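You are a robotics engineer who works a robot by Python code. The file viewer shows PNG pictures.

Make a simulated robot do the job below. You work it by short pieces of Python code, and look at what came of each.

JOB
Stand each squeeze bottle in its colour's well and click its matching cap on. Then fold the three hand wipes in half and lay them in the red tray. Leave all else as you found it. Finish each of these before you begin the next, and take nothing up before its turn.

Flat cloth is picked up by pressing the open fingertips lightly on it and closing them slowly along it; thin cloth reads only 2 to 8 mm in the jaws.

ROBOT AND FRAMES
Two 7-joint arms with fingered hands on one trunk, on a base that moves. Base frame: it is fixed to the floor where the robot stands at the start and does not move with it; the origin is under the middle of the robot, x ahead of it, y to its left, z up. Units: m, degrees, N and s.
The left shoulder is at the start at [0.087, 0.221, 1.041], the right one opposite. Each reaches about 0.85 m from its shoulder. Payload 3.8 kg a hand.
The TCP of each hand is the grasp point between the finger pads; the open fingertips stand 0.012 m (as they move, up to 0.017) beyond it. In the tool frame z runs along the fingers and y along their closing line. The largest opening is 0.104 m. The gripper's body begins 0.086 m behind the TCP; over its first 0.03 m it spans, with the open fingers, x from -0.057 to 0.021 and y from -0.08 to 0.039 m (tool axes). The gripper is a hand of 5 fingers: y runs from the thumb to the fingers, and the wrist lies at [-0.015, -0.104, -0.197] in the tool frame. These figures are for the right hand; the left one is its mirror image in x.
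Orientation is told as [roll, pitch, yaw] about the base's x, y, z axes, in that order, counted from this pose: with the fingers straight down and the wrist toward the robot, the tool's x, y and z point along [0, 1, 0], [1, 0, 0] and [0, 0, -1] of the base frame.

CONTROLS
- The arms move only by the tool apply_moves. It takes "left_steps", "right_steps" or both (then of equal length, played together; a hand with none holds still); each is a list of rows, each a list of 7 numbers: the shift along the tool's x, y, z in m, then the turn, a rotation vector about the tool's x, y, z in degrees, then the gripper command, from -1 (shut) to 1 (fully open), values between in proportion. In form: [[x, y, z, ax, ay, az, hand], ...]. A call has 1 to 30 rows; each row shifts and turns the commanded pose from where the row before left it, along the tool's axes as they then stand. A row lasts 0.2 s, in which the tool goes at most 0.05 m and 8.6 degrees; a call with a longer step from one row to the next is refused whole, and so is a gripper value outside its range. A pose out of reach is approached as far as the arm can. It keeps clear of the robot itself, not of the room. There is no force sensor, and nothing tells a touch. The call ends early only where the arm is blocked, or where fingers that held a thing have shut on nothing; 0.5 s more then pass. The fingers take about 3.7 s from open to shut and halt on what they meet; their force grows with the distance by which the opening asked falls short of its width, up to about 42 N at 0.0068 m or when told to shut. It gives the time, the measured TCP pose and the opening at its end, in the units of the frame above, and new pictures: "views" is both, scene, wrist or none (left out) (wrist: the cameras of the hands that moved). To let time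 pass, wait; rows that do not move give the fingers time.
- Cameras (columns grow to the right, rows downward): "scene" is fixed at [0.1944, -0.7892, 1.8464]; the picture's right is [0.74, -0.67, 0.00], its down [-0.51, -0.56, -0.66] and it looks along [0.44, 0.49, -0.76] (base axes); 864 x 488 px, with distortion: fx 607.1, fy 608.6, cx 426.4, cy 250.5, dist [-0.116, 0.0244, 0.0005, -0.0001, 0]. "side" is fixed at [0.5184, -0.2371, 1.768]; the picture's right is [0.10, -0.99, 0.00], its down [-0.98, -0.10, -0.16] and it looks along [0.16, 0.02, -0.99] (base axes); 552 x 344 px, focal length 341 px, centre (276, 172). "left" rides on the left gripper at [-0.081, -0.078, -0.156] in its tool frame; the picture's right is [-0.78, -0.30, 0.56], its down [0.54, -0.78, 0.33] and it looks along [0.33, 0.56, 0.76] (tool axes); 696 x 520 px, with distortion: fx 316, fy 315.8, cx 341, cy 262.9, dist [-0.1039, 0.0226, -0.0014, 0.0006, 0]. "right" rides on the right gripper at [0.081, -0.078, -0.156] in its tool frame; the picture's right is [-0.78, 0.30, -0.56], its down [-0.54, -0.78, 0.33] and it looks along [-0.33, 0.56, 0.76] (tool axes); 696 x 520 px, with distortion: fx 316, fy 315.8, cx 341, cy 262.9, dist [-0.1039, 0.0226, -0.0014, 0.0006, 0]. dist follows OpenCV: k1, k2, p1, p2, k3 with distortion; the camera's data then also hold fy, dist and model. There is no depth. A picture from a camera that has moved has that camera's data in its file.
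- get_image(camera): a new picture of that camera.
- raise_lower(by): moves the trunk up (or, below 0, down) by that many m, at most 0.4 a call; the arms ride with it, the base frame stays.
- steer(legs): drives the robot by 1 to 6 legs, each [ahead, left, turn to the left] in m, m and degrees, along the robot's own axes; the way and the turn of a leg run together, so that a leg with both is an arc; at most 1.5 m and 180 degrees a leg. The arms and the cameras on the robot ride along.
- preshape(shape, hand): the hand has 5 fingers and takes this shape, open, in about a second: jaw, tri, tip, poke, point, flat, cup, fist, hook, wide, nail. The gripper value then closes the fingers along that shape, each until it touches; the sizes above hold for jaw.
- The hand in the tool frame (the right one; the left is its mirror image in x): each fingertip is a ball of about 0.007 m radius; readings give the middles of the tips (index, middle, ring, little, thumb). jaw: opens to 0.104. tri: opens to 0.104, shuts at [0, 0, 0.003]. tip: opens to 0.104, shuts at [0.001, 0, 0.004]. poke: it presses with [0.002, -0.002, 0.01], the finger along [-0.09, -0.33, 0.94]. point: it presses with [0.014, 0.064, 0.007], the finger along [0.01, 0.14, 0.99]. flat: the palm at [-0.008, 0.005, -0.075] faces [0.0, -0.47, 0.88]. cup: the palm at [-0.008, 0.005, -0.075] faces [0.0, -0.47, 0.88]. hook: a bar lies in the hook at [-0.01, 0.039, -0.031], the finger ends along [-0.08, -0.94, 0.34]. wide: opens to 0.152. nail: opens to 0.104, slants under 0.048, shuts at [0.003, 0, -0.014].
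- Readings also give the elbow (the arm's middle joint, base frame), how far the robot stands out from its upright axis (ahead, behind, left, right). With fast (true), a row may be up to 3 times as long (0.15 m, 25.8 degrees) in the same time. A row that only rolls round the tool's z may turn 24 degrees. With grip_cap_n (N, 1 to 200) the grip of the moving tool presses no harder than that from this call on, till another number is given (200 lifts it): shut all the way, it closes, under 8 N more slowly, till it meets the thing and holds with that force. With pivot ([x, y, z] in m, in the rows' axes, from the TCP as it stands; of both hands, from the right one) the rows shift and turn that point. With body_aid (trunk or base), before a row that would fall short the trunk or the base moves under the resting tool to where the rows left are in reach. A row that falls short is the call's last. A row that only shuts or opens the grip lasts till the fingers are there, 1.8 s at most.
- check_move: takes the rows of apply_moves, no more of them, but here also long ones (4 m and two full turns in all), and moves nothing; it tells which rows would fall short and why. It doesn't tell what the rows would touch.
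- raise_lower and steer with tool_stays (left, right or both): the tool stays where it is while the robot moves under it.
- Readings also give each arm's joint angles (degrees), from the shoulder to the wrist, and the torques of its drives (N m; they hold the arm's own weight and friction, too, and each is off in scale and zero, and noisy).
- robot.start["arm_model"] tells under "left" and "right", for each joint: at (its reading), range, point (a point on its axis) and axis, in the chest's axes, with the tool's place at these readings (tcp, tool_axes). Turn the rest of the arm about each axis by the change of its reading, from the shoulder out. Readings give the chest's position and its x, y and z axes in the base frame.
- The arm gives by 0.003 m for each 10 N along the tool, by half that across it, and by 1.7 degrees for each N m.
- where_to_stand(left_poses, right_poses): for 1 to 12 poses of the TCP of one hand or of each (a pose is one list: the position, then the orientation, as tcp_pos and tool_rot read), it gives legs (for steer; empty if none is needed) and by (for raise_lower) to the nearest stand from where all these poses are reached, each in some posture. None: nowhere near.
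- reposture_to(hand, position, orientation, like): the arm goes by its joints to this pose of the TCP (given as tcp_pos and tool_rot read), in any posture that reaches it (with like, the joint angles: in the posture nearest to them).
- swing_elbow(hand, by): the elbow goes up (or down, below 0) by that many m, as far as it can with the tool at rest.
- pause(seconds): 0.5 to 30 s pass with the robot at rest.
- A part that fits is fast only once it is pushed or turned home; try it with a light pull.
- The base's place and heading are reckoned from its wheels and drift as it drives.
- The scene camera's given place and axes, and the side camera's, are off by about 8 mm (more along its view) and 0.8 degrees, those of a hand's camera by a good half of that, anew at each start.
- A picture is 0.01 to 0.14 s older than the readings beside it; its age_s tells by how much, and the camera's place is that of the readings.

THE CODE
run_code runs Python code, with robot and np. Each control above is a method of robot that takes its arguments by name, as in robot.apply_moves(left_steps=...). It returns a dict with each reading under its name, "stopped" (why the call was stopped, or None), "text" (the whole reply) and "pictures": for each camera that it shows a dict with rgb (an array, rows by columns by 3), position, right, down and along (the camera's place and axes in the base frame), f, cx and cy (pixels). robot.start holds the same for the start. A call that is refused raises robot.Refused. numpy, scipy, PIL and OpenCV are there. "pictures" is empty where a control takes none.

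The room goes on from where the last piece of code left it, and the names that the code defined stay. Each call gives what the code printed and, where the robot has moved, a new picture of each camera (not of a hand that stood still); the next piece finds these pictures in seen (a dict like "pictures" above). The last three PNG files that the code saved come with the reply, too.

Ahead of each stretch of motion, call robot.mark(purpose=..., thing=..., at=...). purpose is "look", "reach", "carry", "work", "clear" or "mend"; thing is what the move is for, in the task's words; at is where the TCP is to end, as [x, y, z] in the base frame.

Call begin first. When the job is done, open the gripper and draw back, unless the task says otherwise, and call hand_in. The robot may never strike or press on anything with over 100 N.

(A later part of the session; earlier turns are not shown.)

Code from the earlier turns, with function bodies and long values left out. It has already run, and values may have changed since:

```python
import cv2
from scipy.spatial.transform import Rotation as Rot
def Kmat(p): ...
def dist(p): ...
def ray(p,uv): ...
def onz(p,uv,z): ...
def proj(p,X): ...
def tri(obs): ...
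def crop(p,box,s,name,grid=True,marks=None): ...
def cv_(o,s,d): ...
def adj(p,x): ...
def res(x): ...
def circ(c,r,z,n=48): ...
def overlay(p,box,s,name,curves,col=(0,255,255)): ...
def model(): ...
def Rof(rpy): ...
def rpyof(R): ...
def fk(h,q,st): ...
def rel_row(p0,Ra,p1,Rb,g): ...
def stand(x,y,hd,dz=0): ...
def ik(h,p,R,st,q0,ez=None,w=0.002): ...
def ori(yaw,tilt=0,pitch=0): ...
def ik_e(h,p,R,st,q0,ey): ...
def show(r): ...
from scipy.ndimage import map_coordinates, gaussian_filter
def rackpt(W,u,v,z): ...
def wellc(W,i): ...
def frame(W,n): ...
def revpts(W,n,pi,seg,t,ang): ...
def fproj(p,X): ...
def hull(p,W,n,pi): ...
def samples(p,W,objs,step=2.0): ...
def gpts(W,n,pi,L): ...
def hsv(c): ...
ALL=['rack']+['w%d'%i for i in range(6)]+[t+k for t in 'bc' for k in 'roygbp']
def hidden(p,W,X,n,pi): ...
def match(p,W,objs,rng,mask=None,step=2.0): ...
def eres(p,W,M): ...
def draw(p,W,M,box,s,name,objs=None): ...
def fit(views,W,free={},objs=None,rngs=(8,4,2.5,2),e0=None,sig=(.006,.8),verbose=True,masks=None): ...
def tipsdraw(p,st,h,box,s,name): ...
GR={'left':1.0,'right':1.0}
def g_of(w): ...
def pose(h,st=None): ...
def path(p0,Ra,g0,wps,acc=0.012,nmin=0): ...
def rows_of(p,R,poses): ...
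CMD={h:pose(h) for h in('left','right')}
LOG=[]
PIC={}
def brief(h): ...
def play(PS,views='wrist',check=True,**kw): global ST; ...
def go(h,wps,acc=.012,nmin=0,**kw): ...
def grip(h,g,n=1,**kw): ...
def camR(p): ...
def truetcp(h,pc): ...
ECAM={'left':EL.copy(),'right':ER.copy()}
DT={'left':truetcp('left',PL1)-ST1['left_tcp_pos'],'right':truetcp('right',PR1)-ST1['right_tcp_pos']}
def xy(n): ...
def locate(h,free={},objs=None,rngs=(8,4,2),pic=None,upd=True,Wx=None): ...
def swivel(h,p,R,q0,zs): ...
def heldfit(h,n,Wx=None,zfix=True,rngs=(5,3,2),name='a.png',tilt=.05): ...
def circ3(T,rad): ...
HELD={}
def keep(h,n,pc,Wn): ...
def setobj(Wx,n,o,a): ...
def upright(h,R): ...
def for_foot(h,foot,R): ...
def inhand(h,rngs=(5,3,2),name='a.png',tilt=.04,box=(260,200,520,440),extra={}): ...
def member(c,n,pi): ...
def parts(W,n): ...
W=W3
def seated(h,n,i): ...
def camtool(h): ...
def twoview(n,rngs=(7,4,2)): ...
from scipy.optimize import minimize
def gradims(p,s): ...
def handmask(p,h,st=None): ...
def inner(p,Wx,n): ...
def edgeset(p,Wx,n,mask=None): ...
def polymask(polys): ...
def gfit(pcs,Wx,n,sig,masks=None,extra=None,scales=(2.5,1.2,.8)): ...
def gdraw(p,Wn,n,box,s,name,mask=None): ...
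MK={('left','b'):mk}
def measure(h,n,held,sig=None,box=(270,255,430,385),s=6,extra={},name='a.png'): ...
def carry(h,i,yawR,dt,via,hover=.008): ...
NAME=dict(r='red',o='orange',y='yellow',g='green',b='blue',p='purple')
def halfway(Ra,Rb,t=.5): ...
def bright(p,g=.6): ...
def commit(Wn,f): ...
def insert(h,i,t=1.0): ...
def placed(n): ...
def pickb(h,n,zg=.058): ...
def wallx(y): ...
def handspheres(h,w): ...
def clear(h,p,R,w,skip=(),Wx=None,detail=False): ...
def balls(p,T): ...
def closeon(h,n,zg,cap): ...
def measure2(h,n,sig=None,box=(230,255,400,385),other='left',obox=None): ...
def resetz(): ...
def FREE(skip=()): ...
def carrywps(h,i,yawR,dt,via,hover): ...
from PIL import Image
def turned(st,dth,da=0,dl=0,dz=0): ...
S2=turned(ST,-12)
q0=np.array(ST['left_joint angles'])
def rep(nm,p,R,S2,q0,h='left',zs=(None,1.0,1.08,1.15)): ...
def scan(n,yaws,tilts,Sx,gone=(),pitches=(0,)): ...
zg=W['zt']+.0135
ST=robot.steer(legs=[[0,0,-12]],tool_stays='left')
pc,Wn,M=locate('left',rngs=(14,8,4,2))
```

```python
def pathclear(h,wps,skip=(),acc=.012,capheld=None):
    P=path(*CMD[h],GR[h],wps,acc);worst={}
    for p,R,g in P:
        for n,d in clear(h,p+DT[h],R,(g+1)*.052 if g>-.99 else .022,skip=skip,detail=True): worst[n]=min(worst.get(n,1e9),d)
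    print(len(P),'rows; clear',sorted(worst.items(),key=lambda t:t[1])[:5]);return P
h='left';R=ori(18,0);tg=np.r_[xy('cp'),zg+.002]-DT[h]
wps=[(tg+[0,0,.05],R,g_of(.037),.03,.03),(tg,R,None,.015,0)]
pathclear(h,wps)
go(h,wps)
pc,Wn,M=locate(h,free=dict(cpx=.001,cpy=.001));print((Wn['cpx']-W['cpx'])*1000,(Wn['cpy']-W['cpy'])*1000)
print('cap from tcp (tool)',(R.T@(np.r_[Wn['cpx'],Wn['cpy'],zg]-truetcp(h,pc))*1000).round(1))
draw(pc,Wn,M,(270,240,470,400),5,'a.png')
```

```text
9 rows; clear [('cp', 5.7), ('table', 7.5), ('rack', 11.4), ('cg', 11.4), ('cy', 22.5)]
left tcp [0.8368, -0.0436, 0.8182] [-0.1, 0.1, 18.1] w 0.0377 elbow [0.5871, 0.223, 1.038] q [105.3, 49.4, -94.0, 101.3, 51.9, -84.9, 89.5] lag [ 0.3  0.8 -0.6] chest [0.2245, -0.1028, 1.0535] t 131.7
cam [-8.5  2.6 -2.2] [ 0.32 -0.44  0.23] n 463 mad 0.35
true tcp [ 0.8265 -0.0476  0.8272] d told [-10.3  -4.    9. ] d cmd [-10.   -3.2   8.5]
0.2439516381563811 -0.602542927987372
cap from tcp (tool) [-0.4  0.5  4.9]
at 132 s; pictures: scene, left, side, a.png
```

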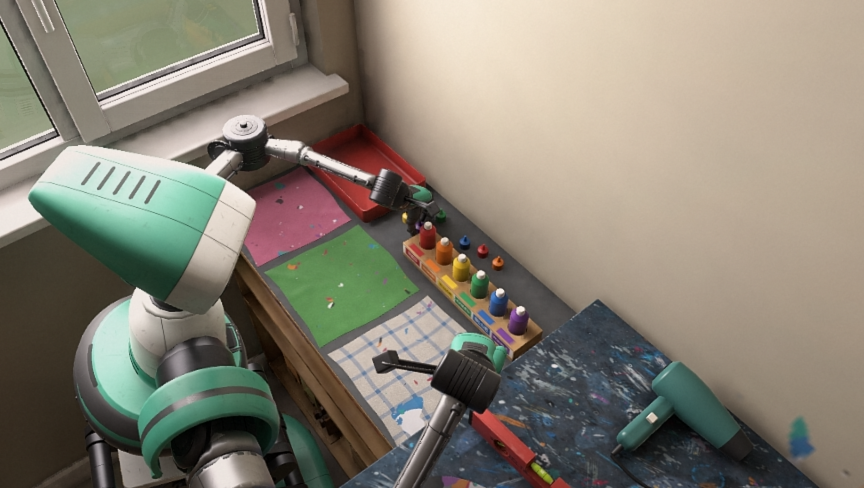

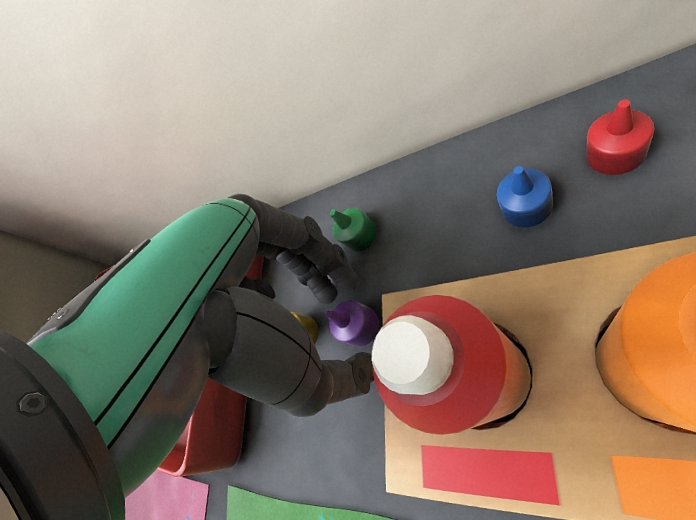

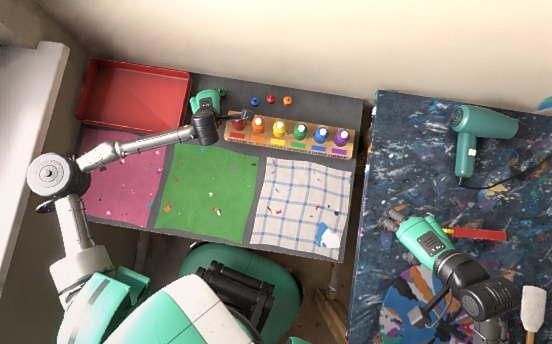

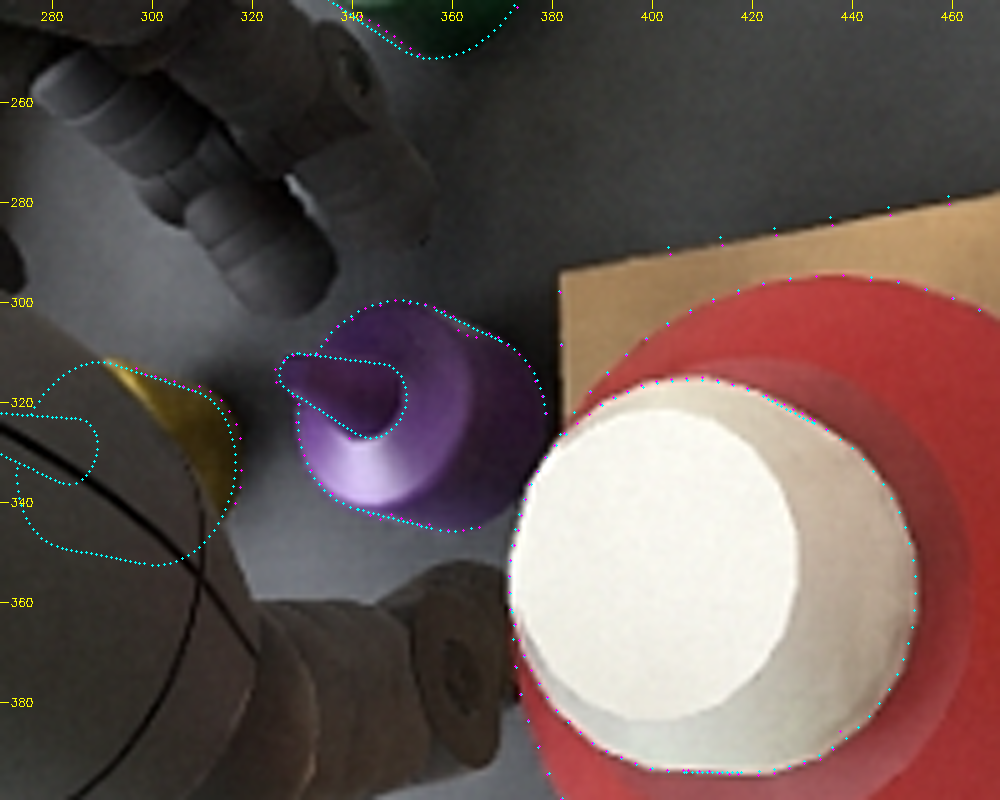

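```python
def closecap(h,n,Wn,cap=30):
    R=CMD[h][1];tg=np.r_[Wn[n+'x'],Wn[n+'y'],zg]-DT[h]-.0008*R[:,1]
    tg[:2]-=(R[:2,2]*.0035)
    play({h:[(tg,R,GR[h]),(tg,R,-1)]},check=False,grip_cap_n=cap)
    T=ST[h+'_fingertips'];print(T[0],T[1],T[4])
closecap(h,'cp',Wn)
W['cpx'],W['cpy']=Wn['cpx'],Wn['cpy']
pc,Wn,M=locate(h,objs=[o for o in ALL if o!='cp'])
gdraw(pc,Wn,'cp',(280,250,420,390),7,'a.png')
```

```text
left tcp [0.8362, -0.0446, 0.8138] [-0.1, 0.0, 18.1] w 0.017 elbow [0.588, 0.2218, 1.036] q [104.8, 49.2, -94.2, 101.3, 51.4, -84.7, 89.9] lag [-0.1  0.2 -0.1] chest [0.2245, -0.1028, 1.0535] t 133.8
[-0.0089, 0.0122, 0.0026] [0.009, 0.0139, 0.0028] [0.0001, -0.0179, 0.0022]
cam [-8.7  2.6 -2.3] [ 0.24 -0.51  0.16] n 422 mad 0.32
true tcp [ 0.826  -0.0486  0.8225] d told [-10.2  -4.    8.7] d cmd [-10.3  -3.8   8.6]
at 134 s; pictures: scene, left, side, a.png
```

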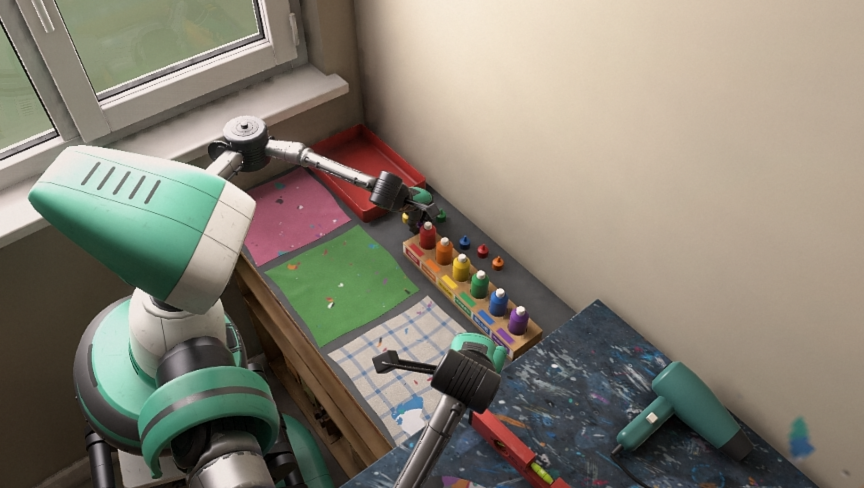

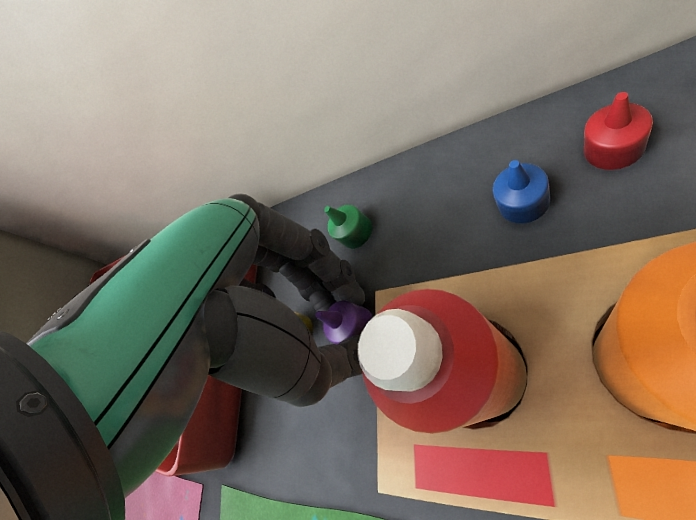

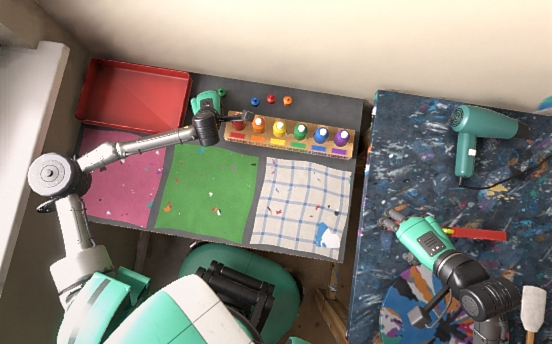

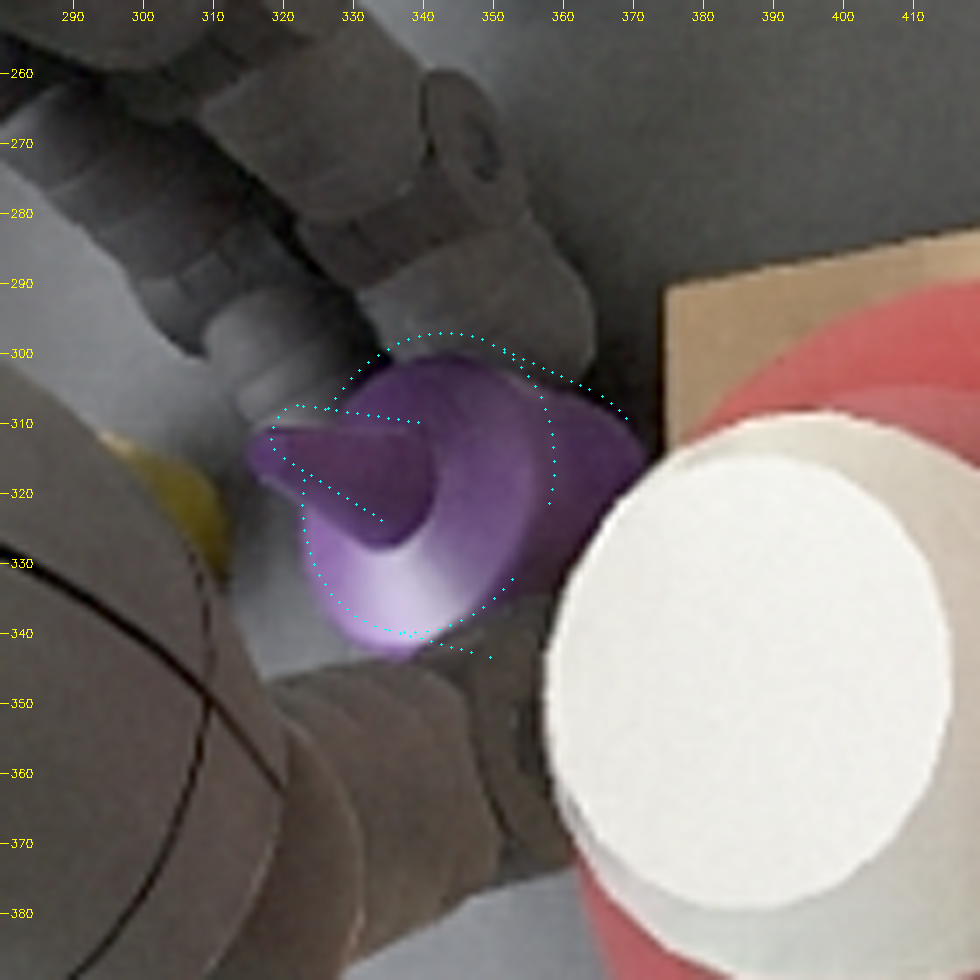

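```python
MK[('left','c')]=polymask([[(280,346),(336,342),(351,332),(360,331),(372,345),(372,380),(280,380)]])
pc,Wn,o,a=measure(h,'cp',False,sig=dict(x=.002,y=.002,a=.05,b=.05),box=(280,250,420,390),s=7,name='b.png')
print(HELD[h])
```

```text
cam [-8.7  2.6 -2.3] [ 0.24 -0.51  0.16] n 424 mad 0.32
true tcp [ 0.826  -0.0486  0.8225] d told [-10.2  -4.    8.7] d cmd [-10.3  -3.8   8.6]
cp foot [ 0.8255 -0.0484  0.8089] shift [-1.6 -0.6  0. ] tilt [0.68 5.44] axis at tcp (tool) [1.6 0.1 0.1]
{'n': 'cp', 'o': array([0.009 , 0.0374, 0.1858]), 'a': array([-0.635 , -0.3232, -0.7017]), 'ot': array([ 0.0004, -0.0005,  0.0136]), 'at': array([ 0.0866,  0.0406, -0.9954])}
at 134 s; pictures: b.png
```

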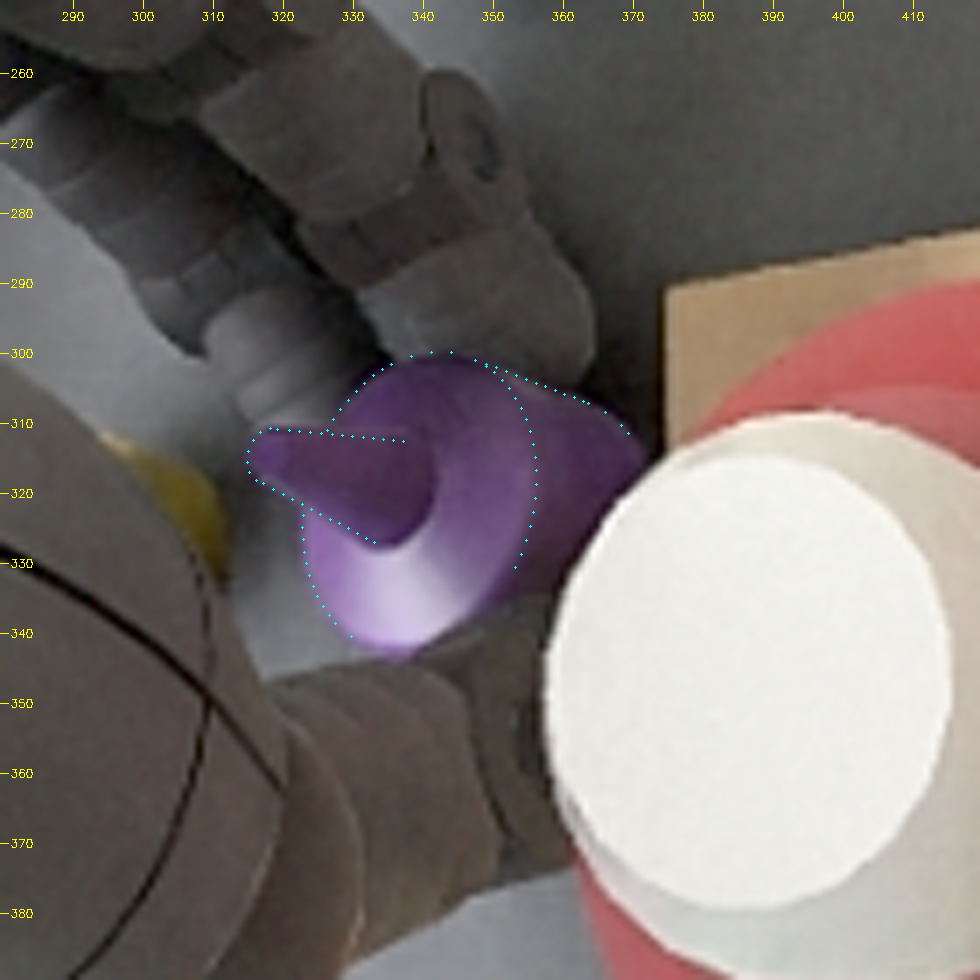

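```python
def necktop(Wx,n):
    o,_,_,a=frame(Wx,n);return o+a*Wx['hn'],a
def carrycap(h,c,yaw,dtx,lev=1.0,zc=.935,up=.012,run=True,lift=None,side=None):
    b='b'+c[1];R0_=CMD[h][1];tl=Rof([0,0,rpyof(R0_)[2]]).T@R0_
    R=Rof([0,0,yaw])@tl;R=halfway(R,upright(h,R),lev);nt,a=necktop(W,b)
    d0=DT[h].copy();DT[h]=np.array(dtx);tg=for_foot(h,nt+[0,0,up],R);DT[h]=d0
    p0=CMD[h][0];zt_=zc+.0135-d0[2];u=(tg-p0)*[1,1,0];L=np.linalg.norm(u);u/=L
    wps=[(np.r_[p0[:2],zt_]+(0 if side is None else np.array(side)),R0_ if lift is None else lift,None,.03,.035),(np.r_[tg[:2]-u[:2]*.012,zt_],R,None,.045,.015),(tg,R,None,.015,0)]
    pathclear(h,wps,skip=[c]);q,e,pts=ik(h,tg,R,ST,np.array(ST[h+'_joint angles']));print(q.round(0),round(e,1),pts[3].round(3),np.linalg.norm(pts[5]-pts[1]).round(3),np.round(rpyof(R),1))
    if run:
        robot.mark(purpose='carry',thing=NAME[c[1]]+' cap',at=[float(v) for v in tg])
        ok=go(h,wps)
        if ok: DT[h]=np.array(dtx)
        return ok
carrycap(h,'cp',-8,(-.009,0.002,.007),lev=.7,run=False)
```

```text
16 rows; clear [('rack', 13.0), ('table', 13.4), ('cy', 16.3), ('bp', 19.3), ('cg', 20.1)]
[114. -12. -88.  46.  59. -84.  66.] 0.0 [ 0.565 -0.077  1.084] 0.594 [ 3.5 -1.6 -8. ]
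at 134 s; pictures: none, as the robot has not moved
```

```python
carrycap(h,'cp',-8,(-.009,0.002,.007),lev=.7)
pc,Wn,o,a=measure(h,'cp',True,sig=dict(x=.002,y=.002,z=.0007,a=.06,b=.06),box=(280,250,460,400),s=6,extra=FREE())
nt,ab=necktop(Wn,'bp');print('neck',nt.round(4),np.degrees(ab[:2]).round(1),'cap-neck',((o-nt)*1000).round(1))
crop(bright(robot.get_image(camera='right')['pictures']['right']),(300,140,440,280),6,'b.png');
```

```text
16 rows; clear [('rack', 13.0), ('table', 13.4), ('cy', 16.3), ('bp', 19.3), ('cg', 20.1)]
[114. -12. -88.  46.  59. -84.  66.] 0.0 [ 0.565 -0.077  1.084] 0.594 [ 3.5 -1.6 -8. ]
left tcp [0.7822, -0.4029, 0.9276] [3.4, -1.9, -7.9] w 0.0148 elbow [0.556, -0.0891, 1.082] q [113.8, -15.4, -88.1, 41.5, 58.8, -82.7, 65.1] lag [-0.4  0.8 -0.2] chest [0.2242, -0.1031, 1.0538] t 137.4
cam [-4.9  5.8 -5.1] [ 0.7  -1.    0.55] n 349 mad 0.21
true tcp [ 0.7732 -0.4002  0.9347] d told [-9.   2.7  7.1] d cmd [-9.4  3.5  7. ]
cp foot [ 0.7732 -0.3987  0.9215] shift [-0.2  0.1  0.3] tilt [-0.13 -1.39] axis at tcp (tool) [ 1.2 -0.2  0. ]
neck [ 0.7733 -0.4004  0.9092] [-1.  -1.6] cap-neck [-0.   1.7 12.3]
at 137 s; pictures: scene, left, side, a.png, b.png
```

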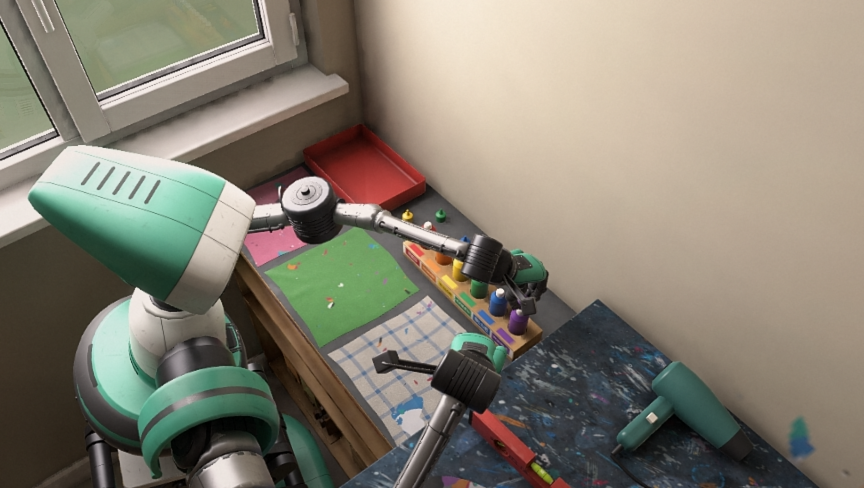

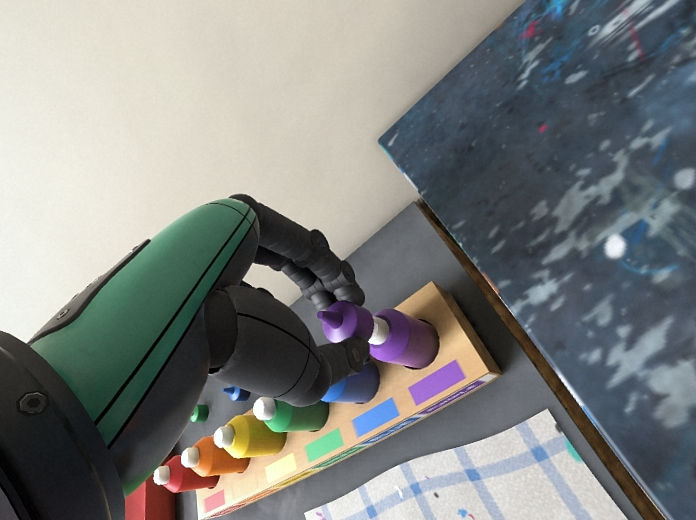

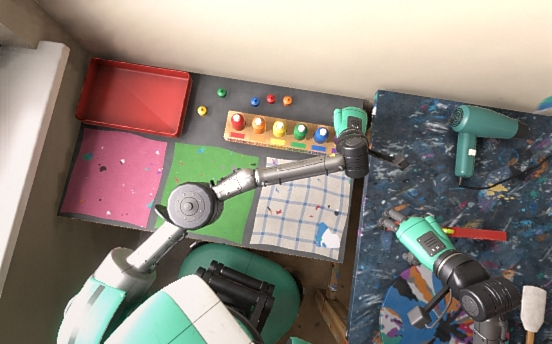

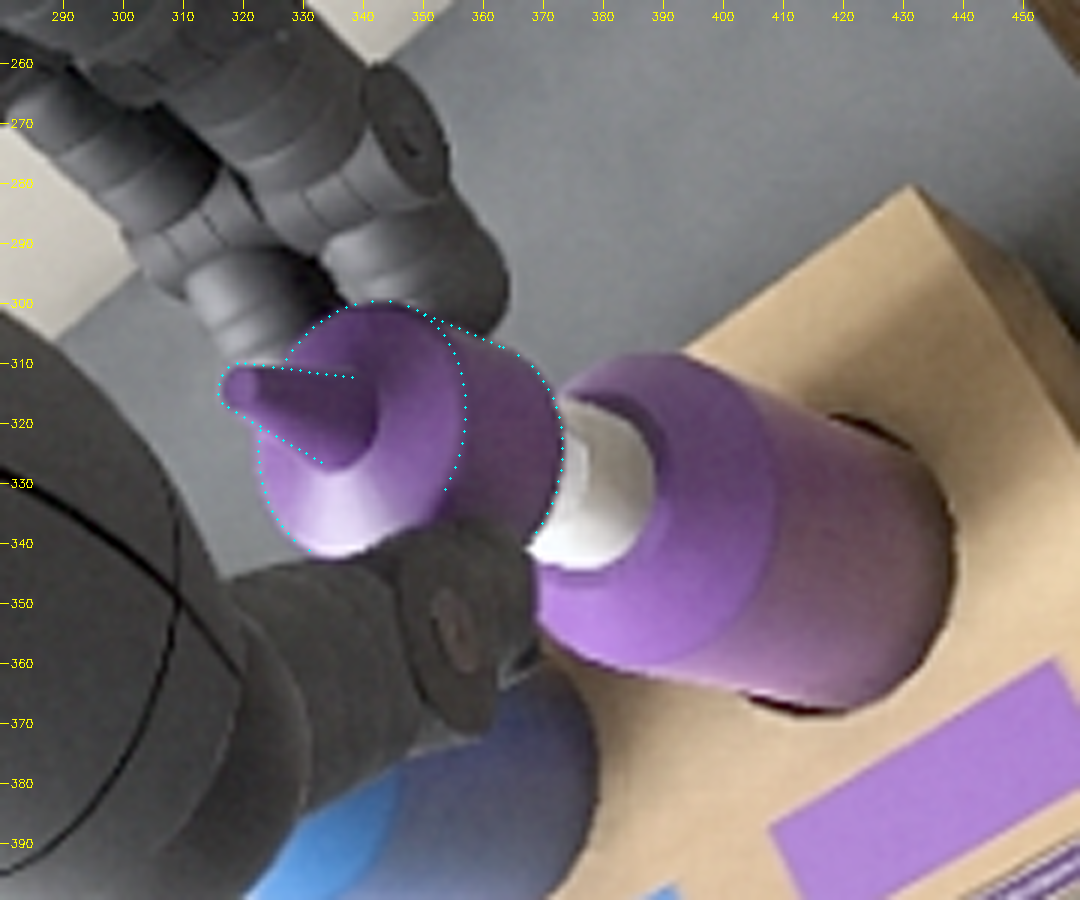

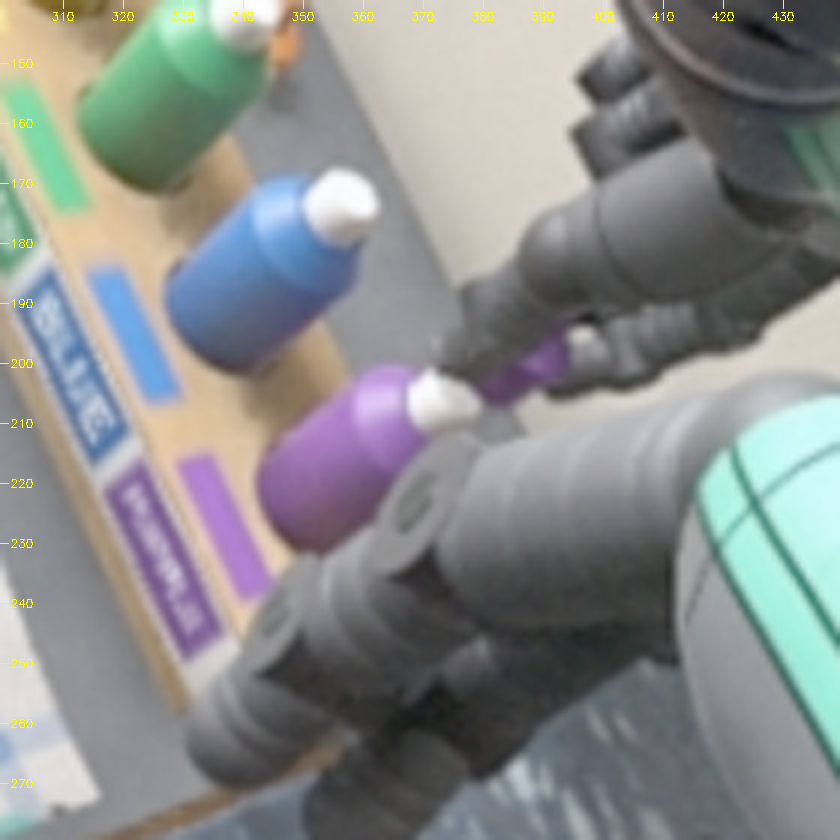

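```python
print(ST['left_fingertips'],ST['left_joint torques'])
commit(Wn,FREE())
R=CMD[h][1];nt,ab=necktop(W,'bp');seat=nt-ab*(W['hn']-W['hs'])
l0=pose(h)[0]-CMD[h][0]
robot.mark(purpose='work',thing='purple cap',at=[float(v) for v in for_foot(h,seat,R)])
go(h,[(for_foot(h,nt+[0,0,.003],R),R,None,.005,.002),(for_foot(h,seat+[0,0,0.0],R),R,None,.004)])
print('extra lag',((pose(h)[0]-CMD[h][0]-l0)*1000).round(1),ST['left_joint torques'],ST['left_fingertips'])
pc,Wn,o,a=measure(h,'cp',True,sig=dict(x=.002,y=.002,z=.001,a=.06,b=.06),box=(280,250,460,400),s=6,extra=FREE())
nt,ab=necktop(Wn,'bp');print('neck',nt.round(4),np.degrees(ab[:2]).round(1),'cap-neck',((o-nt)*1000).round(1))
crop(bright(robot.get_image(camera='right')['pictures']['right']),(320,160,420,260),8,'b.png');
```

```text
[[-0.0089, 0.0122, 0.0026], [0.0079, 0.0141, 0.003], [0.0254, -0.0039, -0.0656], [0.0371, -0.0054, -0.0706], [-0.0005, -0.0165, 0.0028]] [18.81, 1.27, 4.58, 0.1, -0.71, 0.31, -0.08]
rack 0.7812 -0.2583 -3.58 bg top [-0.1 -0.1 60.6] bp top [ 1.   0.2 60.6] bo top [ 0.3  0.7 60.6] br top [ 0.7  2.  60.6] bb top [-0.2 -0.9 60.6] by top [-0.8  1.2 59.9]
left tcp [0.782, -0.404, 0.906] [3.4, -1.9, -8.0] w 0.0152 elbow [0.558, -0.0879, 1.0751] q [112.8, -14.9, -91.1, 43.0, 59.8, -80.8, 67.3] lag [-0.8  1.1  0. ] chest [0.2244, -0.103, 1.0534] t 138.9
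extra lag [-0.4  0.3  0.2] [18.36, 0.51, 4.94, -0.38, -0.56, 0.14, -0.09] [[-0.0089, 0.0122, 0.0026], [0.0079, 0.0141, 0.003], [0.0254, -0.0039, -0.0656], [0.0371, -0.0054, -0.0706], [-0.0005, -0.0165, 0.0028]]
cam [-4.3  6.3 -4.5] [ 0.65 -1.1   0.63] n 305 mad 0.2
true tcp [ 0.7734 -0.4007  0.9137] d told [-8.6  3.3  7.7] d cmd [-9.4  4.4  7.7]
cp foot [ 0.7737 -0.3993  0.9005] shift [ 0.2 -0.1  0.2] tilt [-1.64  0.06] axis at tcp (tool) [ 1.4 -0.3  0.1]
neck [ 0.7726 -0.4     0.9092] [-1.2 -1.4] cap-neck [ 1.1  0.8 -8.7]
at 139 s; pictures: scene, left, side, a.png, b.png
```

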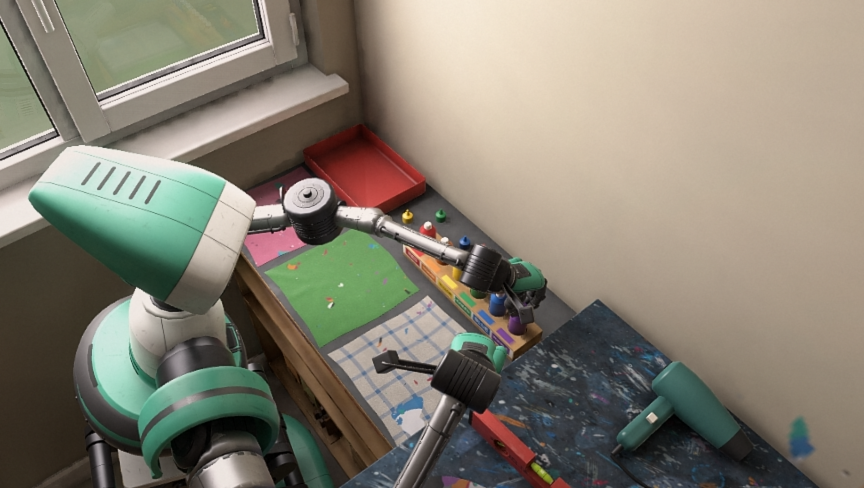

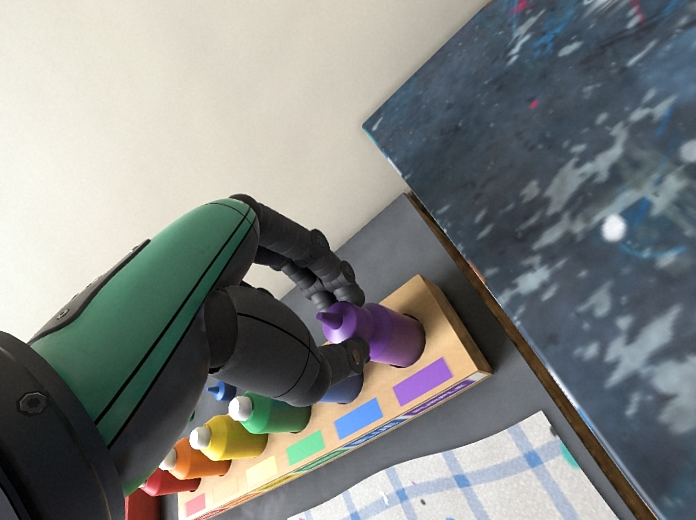

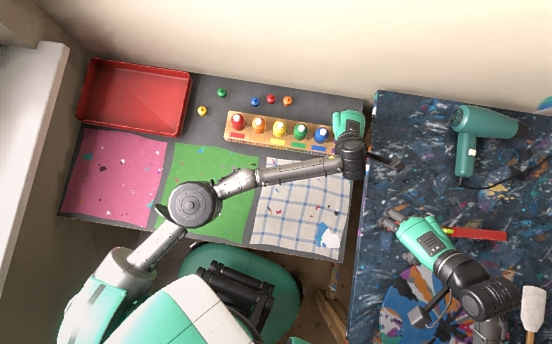

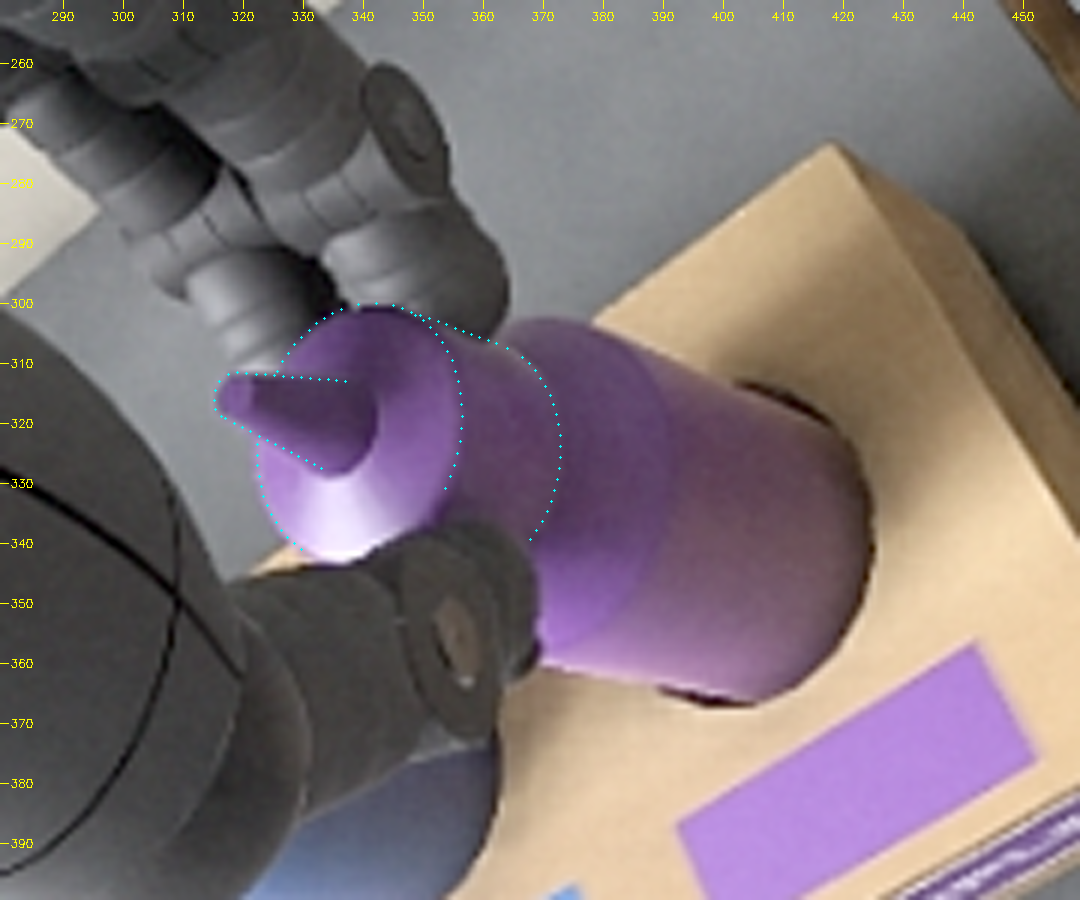

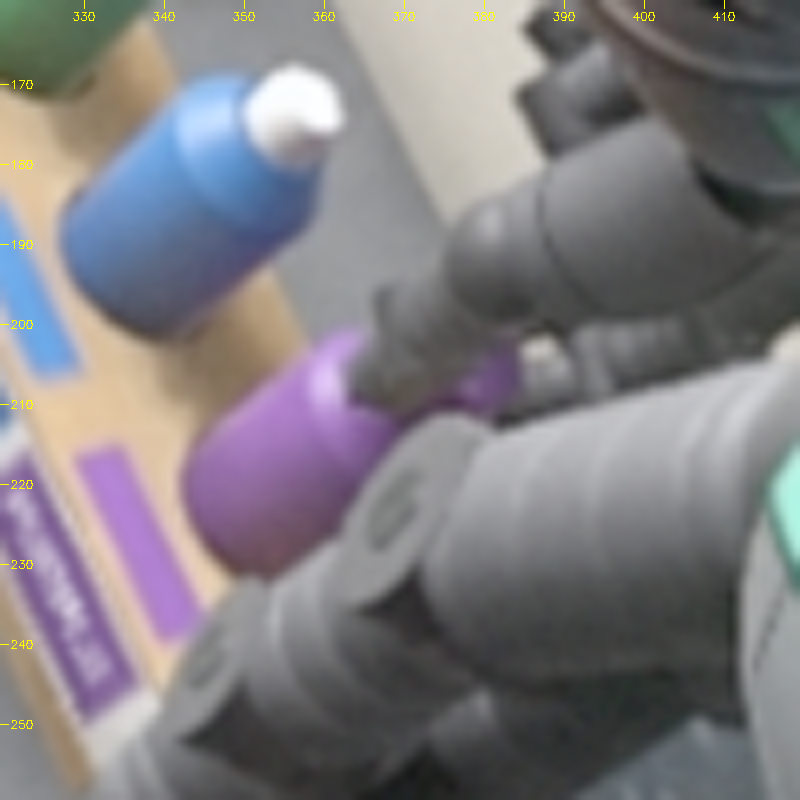

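```python
P0c=CMD[h][0].copy();T0=np.array(ST['left_joint torques']);z0=pose(h)[0].copy()
def force(h,T0):
    q=np.array(ST[h+'_joint angles']);pp,RR,pts,axs=fk(h,q,ST);J=np.cross(axs,pp-pts);d=np.array(ST[h+'_joint torques'])-T0
    return (J[:,2]@d)/(J[:,2]@J[:,2])
def step(dz,v=.003):
    go(h,[(P0c+[0,0,dz],None,None,v)])
    print('  cmd',dz*1000,'moved',((pose(h)[0]-z0)*1000).round(1),'F',round(force(h,T0),1),ST['left_joint torques'],[ST['left_fingertips'][i] for i in(0,1,4)])
PRESS=[]
for dz in(-.006,-.012):
    step(dz);PRESS.append(PIC[h])
pc,Wn,o,a=measure(h,'cp',True,sig=dict(x=.002,y=.002,z=.001,a=.06,b=.06),box=(280,250,460,400),s=6,extra=FREE())
nt,ab=necktop(Wn,'bp');print('neck',nt.round(4),np.degrees(ab[:2]).round(1),'cap-neck',((o-nt)*1000).round(1))
```

```text
left tcp [0.7817, -0.4038, 0.9039] [3.3, -1.9, -8.1] w 0.0166 elbow [0.5591, -0.088, 1.0731] q [112.4, -14.8, -91.1, 42.9, 59.6, -80.5, 67.2] lag [-1.1  1.3  3.9] chest [0.2235, -0.1027, 1.0532] t 139.9
  cmd -6.0 moved [-0.3  0.2 -2.1] F -7.3 [14.01, 0.4, 3.52, -0.75, -0.19, 0.01, -0.22] [[-0.0071, 0.0143, 0.0032], [0.0127, 0.0107, 0.0022], [-0.0035, -0.0151, 0.0021]]
left tcp [0.7816, -0.4037, 0.903] [3.1, -2.2, -8.0] w 0.017 elbow [0.559, -0.087, 1.0719] q [112.2, -14.6, -91.1, 43.3, 59.2, -80.3, 67.6] lag [-1.2  1.4  9. ] chest [0.2226, -0.1023, 1.0533] t 140.8
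  cmd -12.0 moved [-0.4  0.3 -3. ] F -15.4 [9.34, -0.26, 2.13, -0.63, 0.87, -0.95, -0.35] [[-0.0056, 0.0136, 0.0036], [0.0129, 0.0118, 0.0019], [-0.0012, -0.0142, 0.0013]]
cam [-4.3  6.4 -4.3] [ 0.63 -1.1   0.69] n 290 mad 0.24
true tcp [ 0.773  -0.4007  0.9111] d told [-8.6  3.   8.1] d cmd [-9.8  4.4 17.1]
cp foot [ 0.7761 -0.3976  0.8982] shift [2.8 1.7 0.2] tilt [-0.65 -0.86] axis at tcp (tool) [3.2 2.5 0.2]
neck [ 0.7731 -0.4     0.9092] [-0.9 -1.7] cap-neck [  3.    2.4 -11.1]
at 141 s; pictures: scene, side, a.png
```

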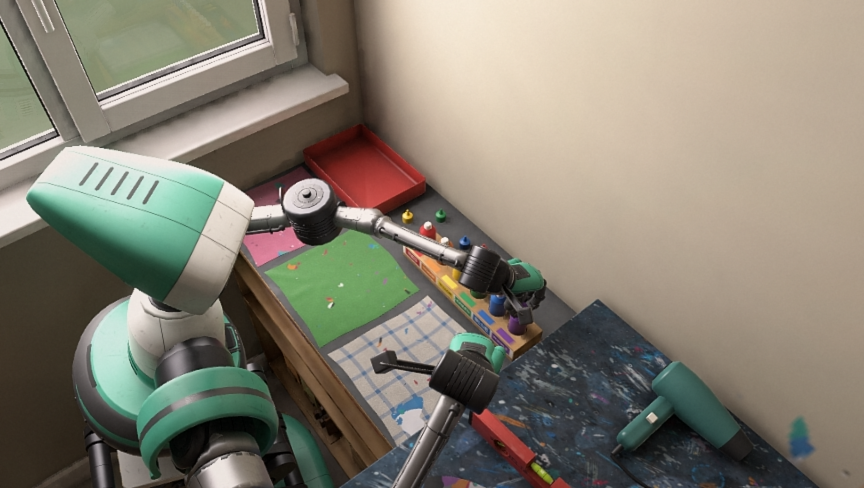

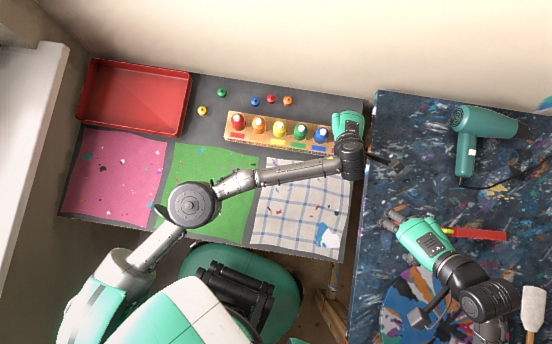

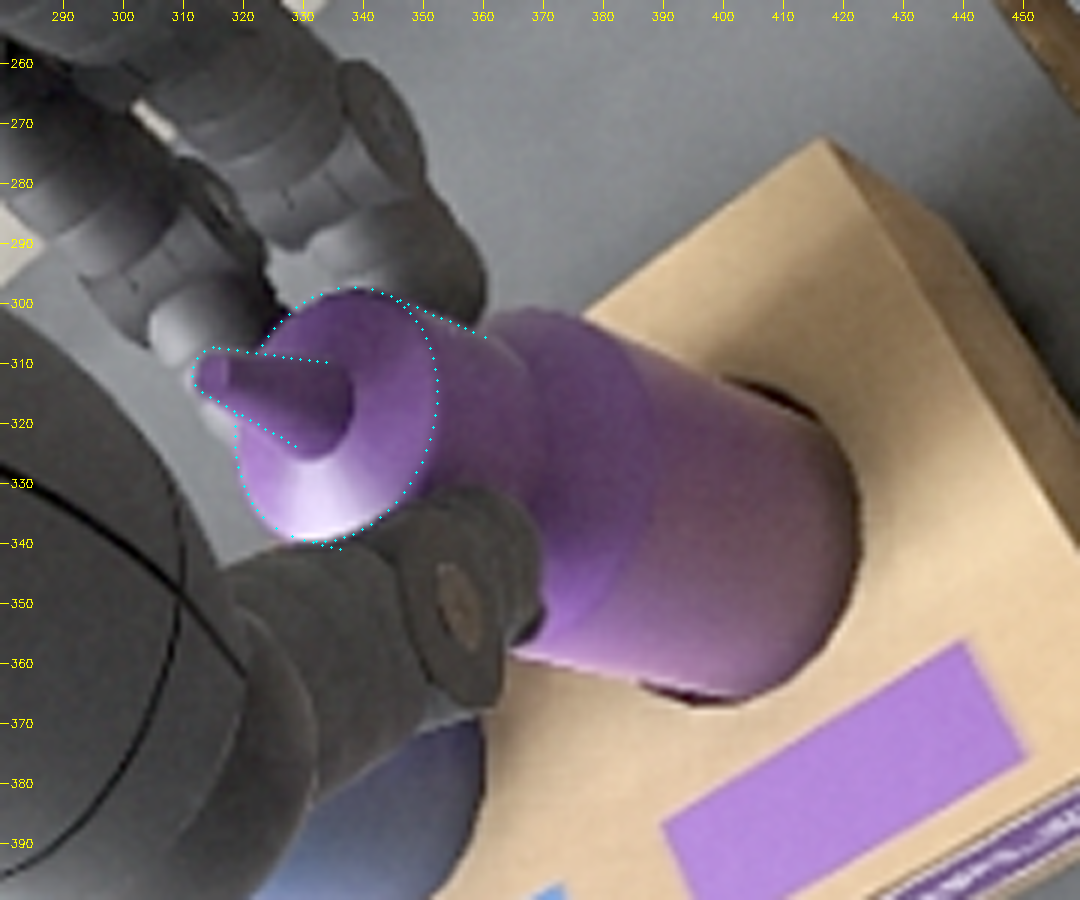

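```python
def capfit(pcs,Wx,c,masks=None,h0=None,zfree=.0001,sxy=.0015,sab=.02,scales=(2,1.2,.8)):
    b='b'+c[1];Wn=dict(Wx);keys=[b+k for k in'xyzab'];x0=np.r_[[Wx[k] for k in keys],h0 or Wx['hs']+.001];sc=np.array([sxy,sxy,zfree,sab,sab,.003]);x=np.zeros(6)
    def put(x):
        y=x0+x*sc;Wn.update(zip(keys,y[:5]));o,_,_,a=frame(Wn,b);setobj(Wn,c,o+a*y[5],a);return y
    for s in scales:
        put(x);GI=[gradims(p,s) for p in pcs]
        ES=[[(n,*e) for n in(b,c) for e in edgeset(p,Wn,n,None if masks is None else masks[i]) if not(n==b and e[0]==1)] for i,p in enumerate(pcs)]
        def f(x):
            put(x);t=0
            for p,E,G in zip(pcs,ES,GI):
                uv=np.concatenate([fproj(p,gpts(Wn,n,pi,L)) for n,pi,L,nr in E]);nr=np.concatenate([e[3] for e in E])
                g=np.stack([sum(map_coordinates(G[k,...,cc],[uv[:,1],uv[:,0]],order=1)*nr[:,k] for k in(0,1)) for cc in range(3)],1)
                t+=np.sqrt(np.linalg.norm(g,axis=1)*s/.03+.05).sum()
            return -t+.5*x@x
        x=minimize(f,x,method='Nelder-Mead',options=dict(initial_simplex=np.vstack([x,x+np.eye(6)*.25*s]),xatol=.01,fatol=.01,maxfev=700)).x
    y=put(x);o=frame(Wn,c)[0]
    print(c,'cap bottom above foot %.1f mm'%(y[5]*1000),'z',o[2].round(4),'bottle xy',y[:2].round(4),'dz',((y[2]-x0[2])*1000).round(1),'tilt',np.degrees(y[3:5]).round(1))
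    return Wn,y[5]
def gdraw2(p,Wn,ns,box,s,name,mask=None):
    im=crop(bright(p,.7),box,s,name)
    for n in ns:
        for pi,L,nr in edgeset(p,Wn,n,mask):
            if n[0]=='b' and pi==1: continue
            for u in (fproj(p,gpts(Wn,n,pi,L))-box[:2]+.5)*s: cv2.circle(im,(int(u[0]),int(u[1])),1,(0,255,255),-1)
    Image.fromarray(im).save(name)
MK[('left','cb')]=polymask([[(280,344),(336,340),(351,330),(362,329),(373,340),(373,358),(364,372),(364,400),(280,400)],[(335,285),(366,285),(366,303),(355,302),(345,296)]])
pre=LOG[-2]['pc']
for i,p in enumerate([LOG[-2]['pic']]+PRESS):
    ps,_,E,_=fit([p],W,objs=[x for x in ALL if x not in('cp','bp')],e0=[ECAM[h]],rngs=(4,2),sig=(.002,.3),verbose=False)
    Wc,d=capfit(ps,W,'cp',[MK[('left','cb')]]);gdraw2(ps[0],Wc,['bp','cp'],(290,280,440,380),7,'abc'[i]+'.png',MK[('left','cb')])
```

```text
cp cap bottom above foot 81.1 mm z 0.9016 bottle xy [ 0.7726 -0.3999] dz 0.0 tilt [-1.1 -0.5]
cp cap bottom above foot 81.0 mm z 0.9015 bottle xy [ 0.7731 -0.4002] dz -0.0 tilt [-0.  -1.1]
cp cap bottom above foot 81.0 mm z 0.9015 bottle xy [ 0.7729 -0.3999] dz -0.0 tilt [-0.3 -0.5]
at 141 s; pictures: a.png, b.png, c.png
```

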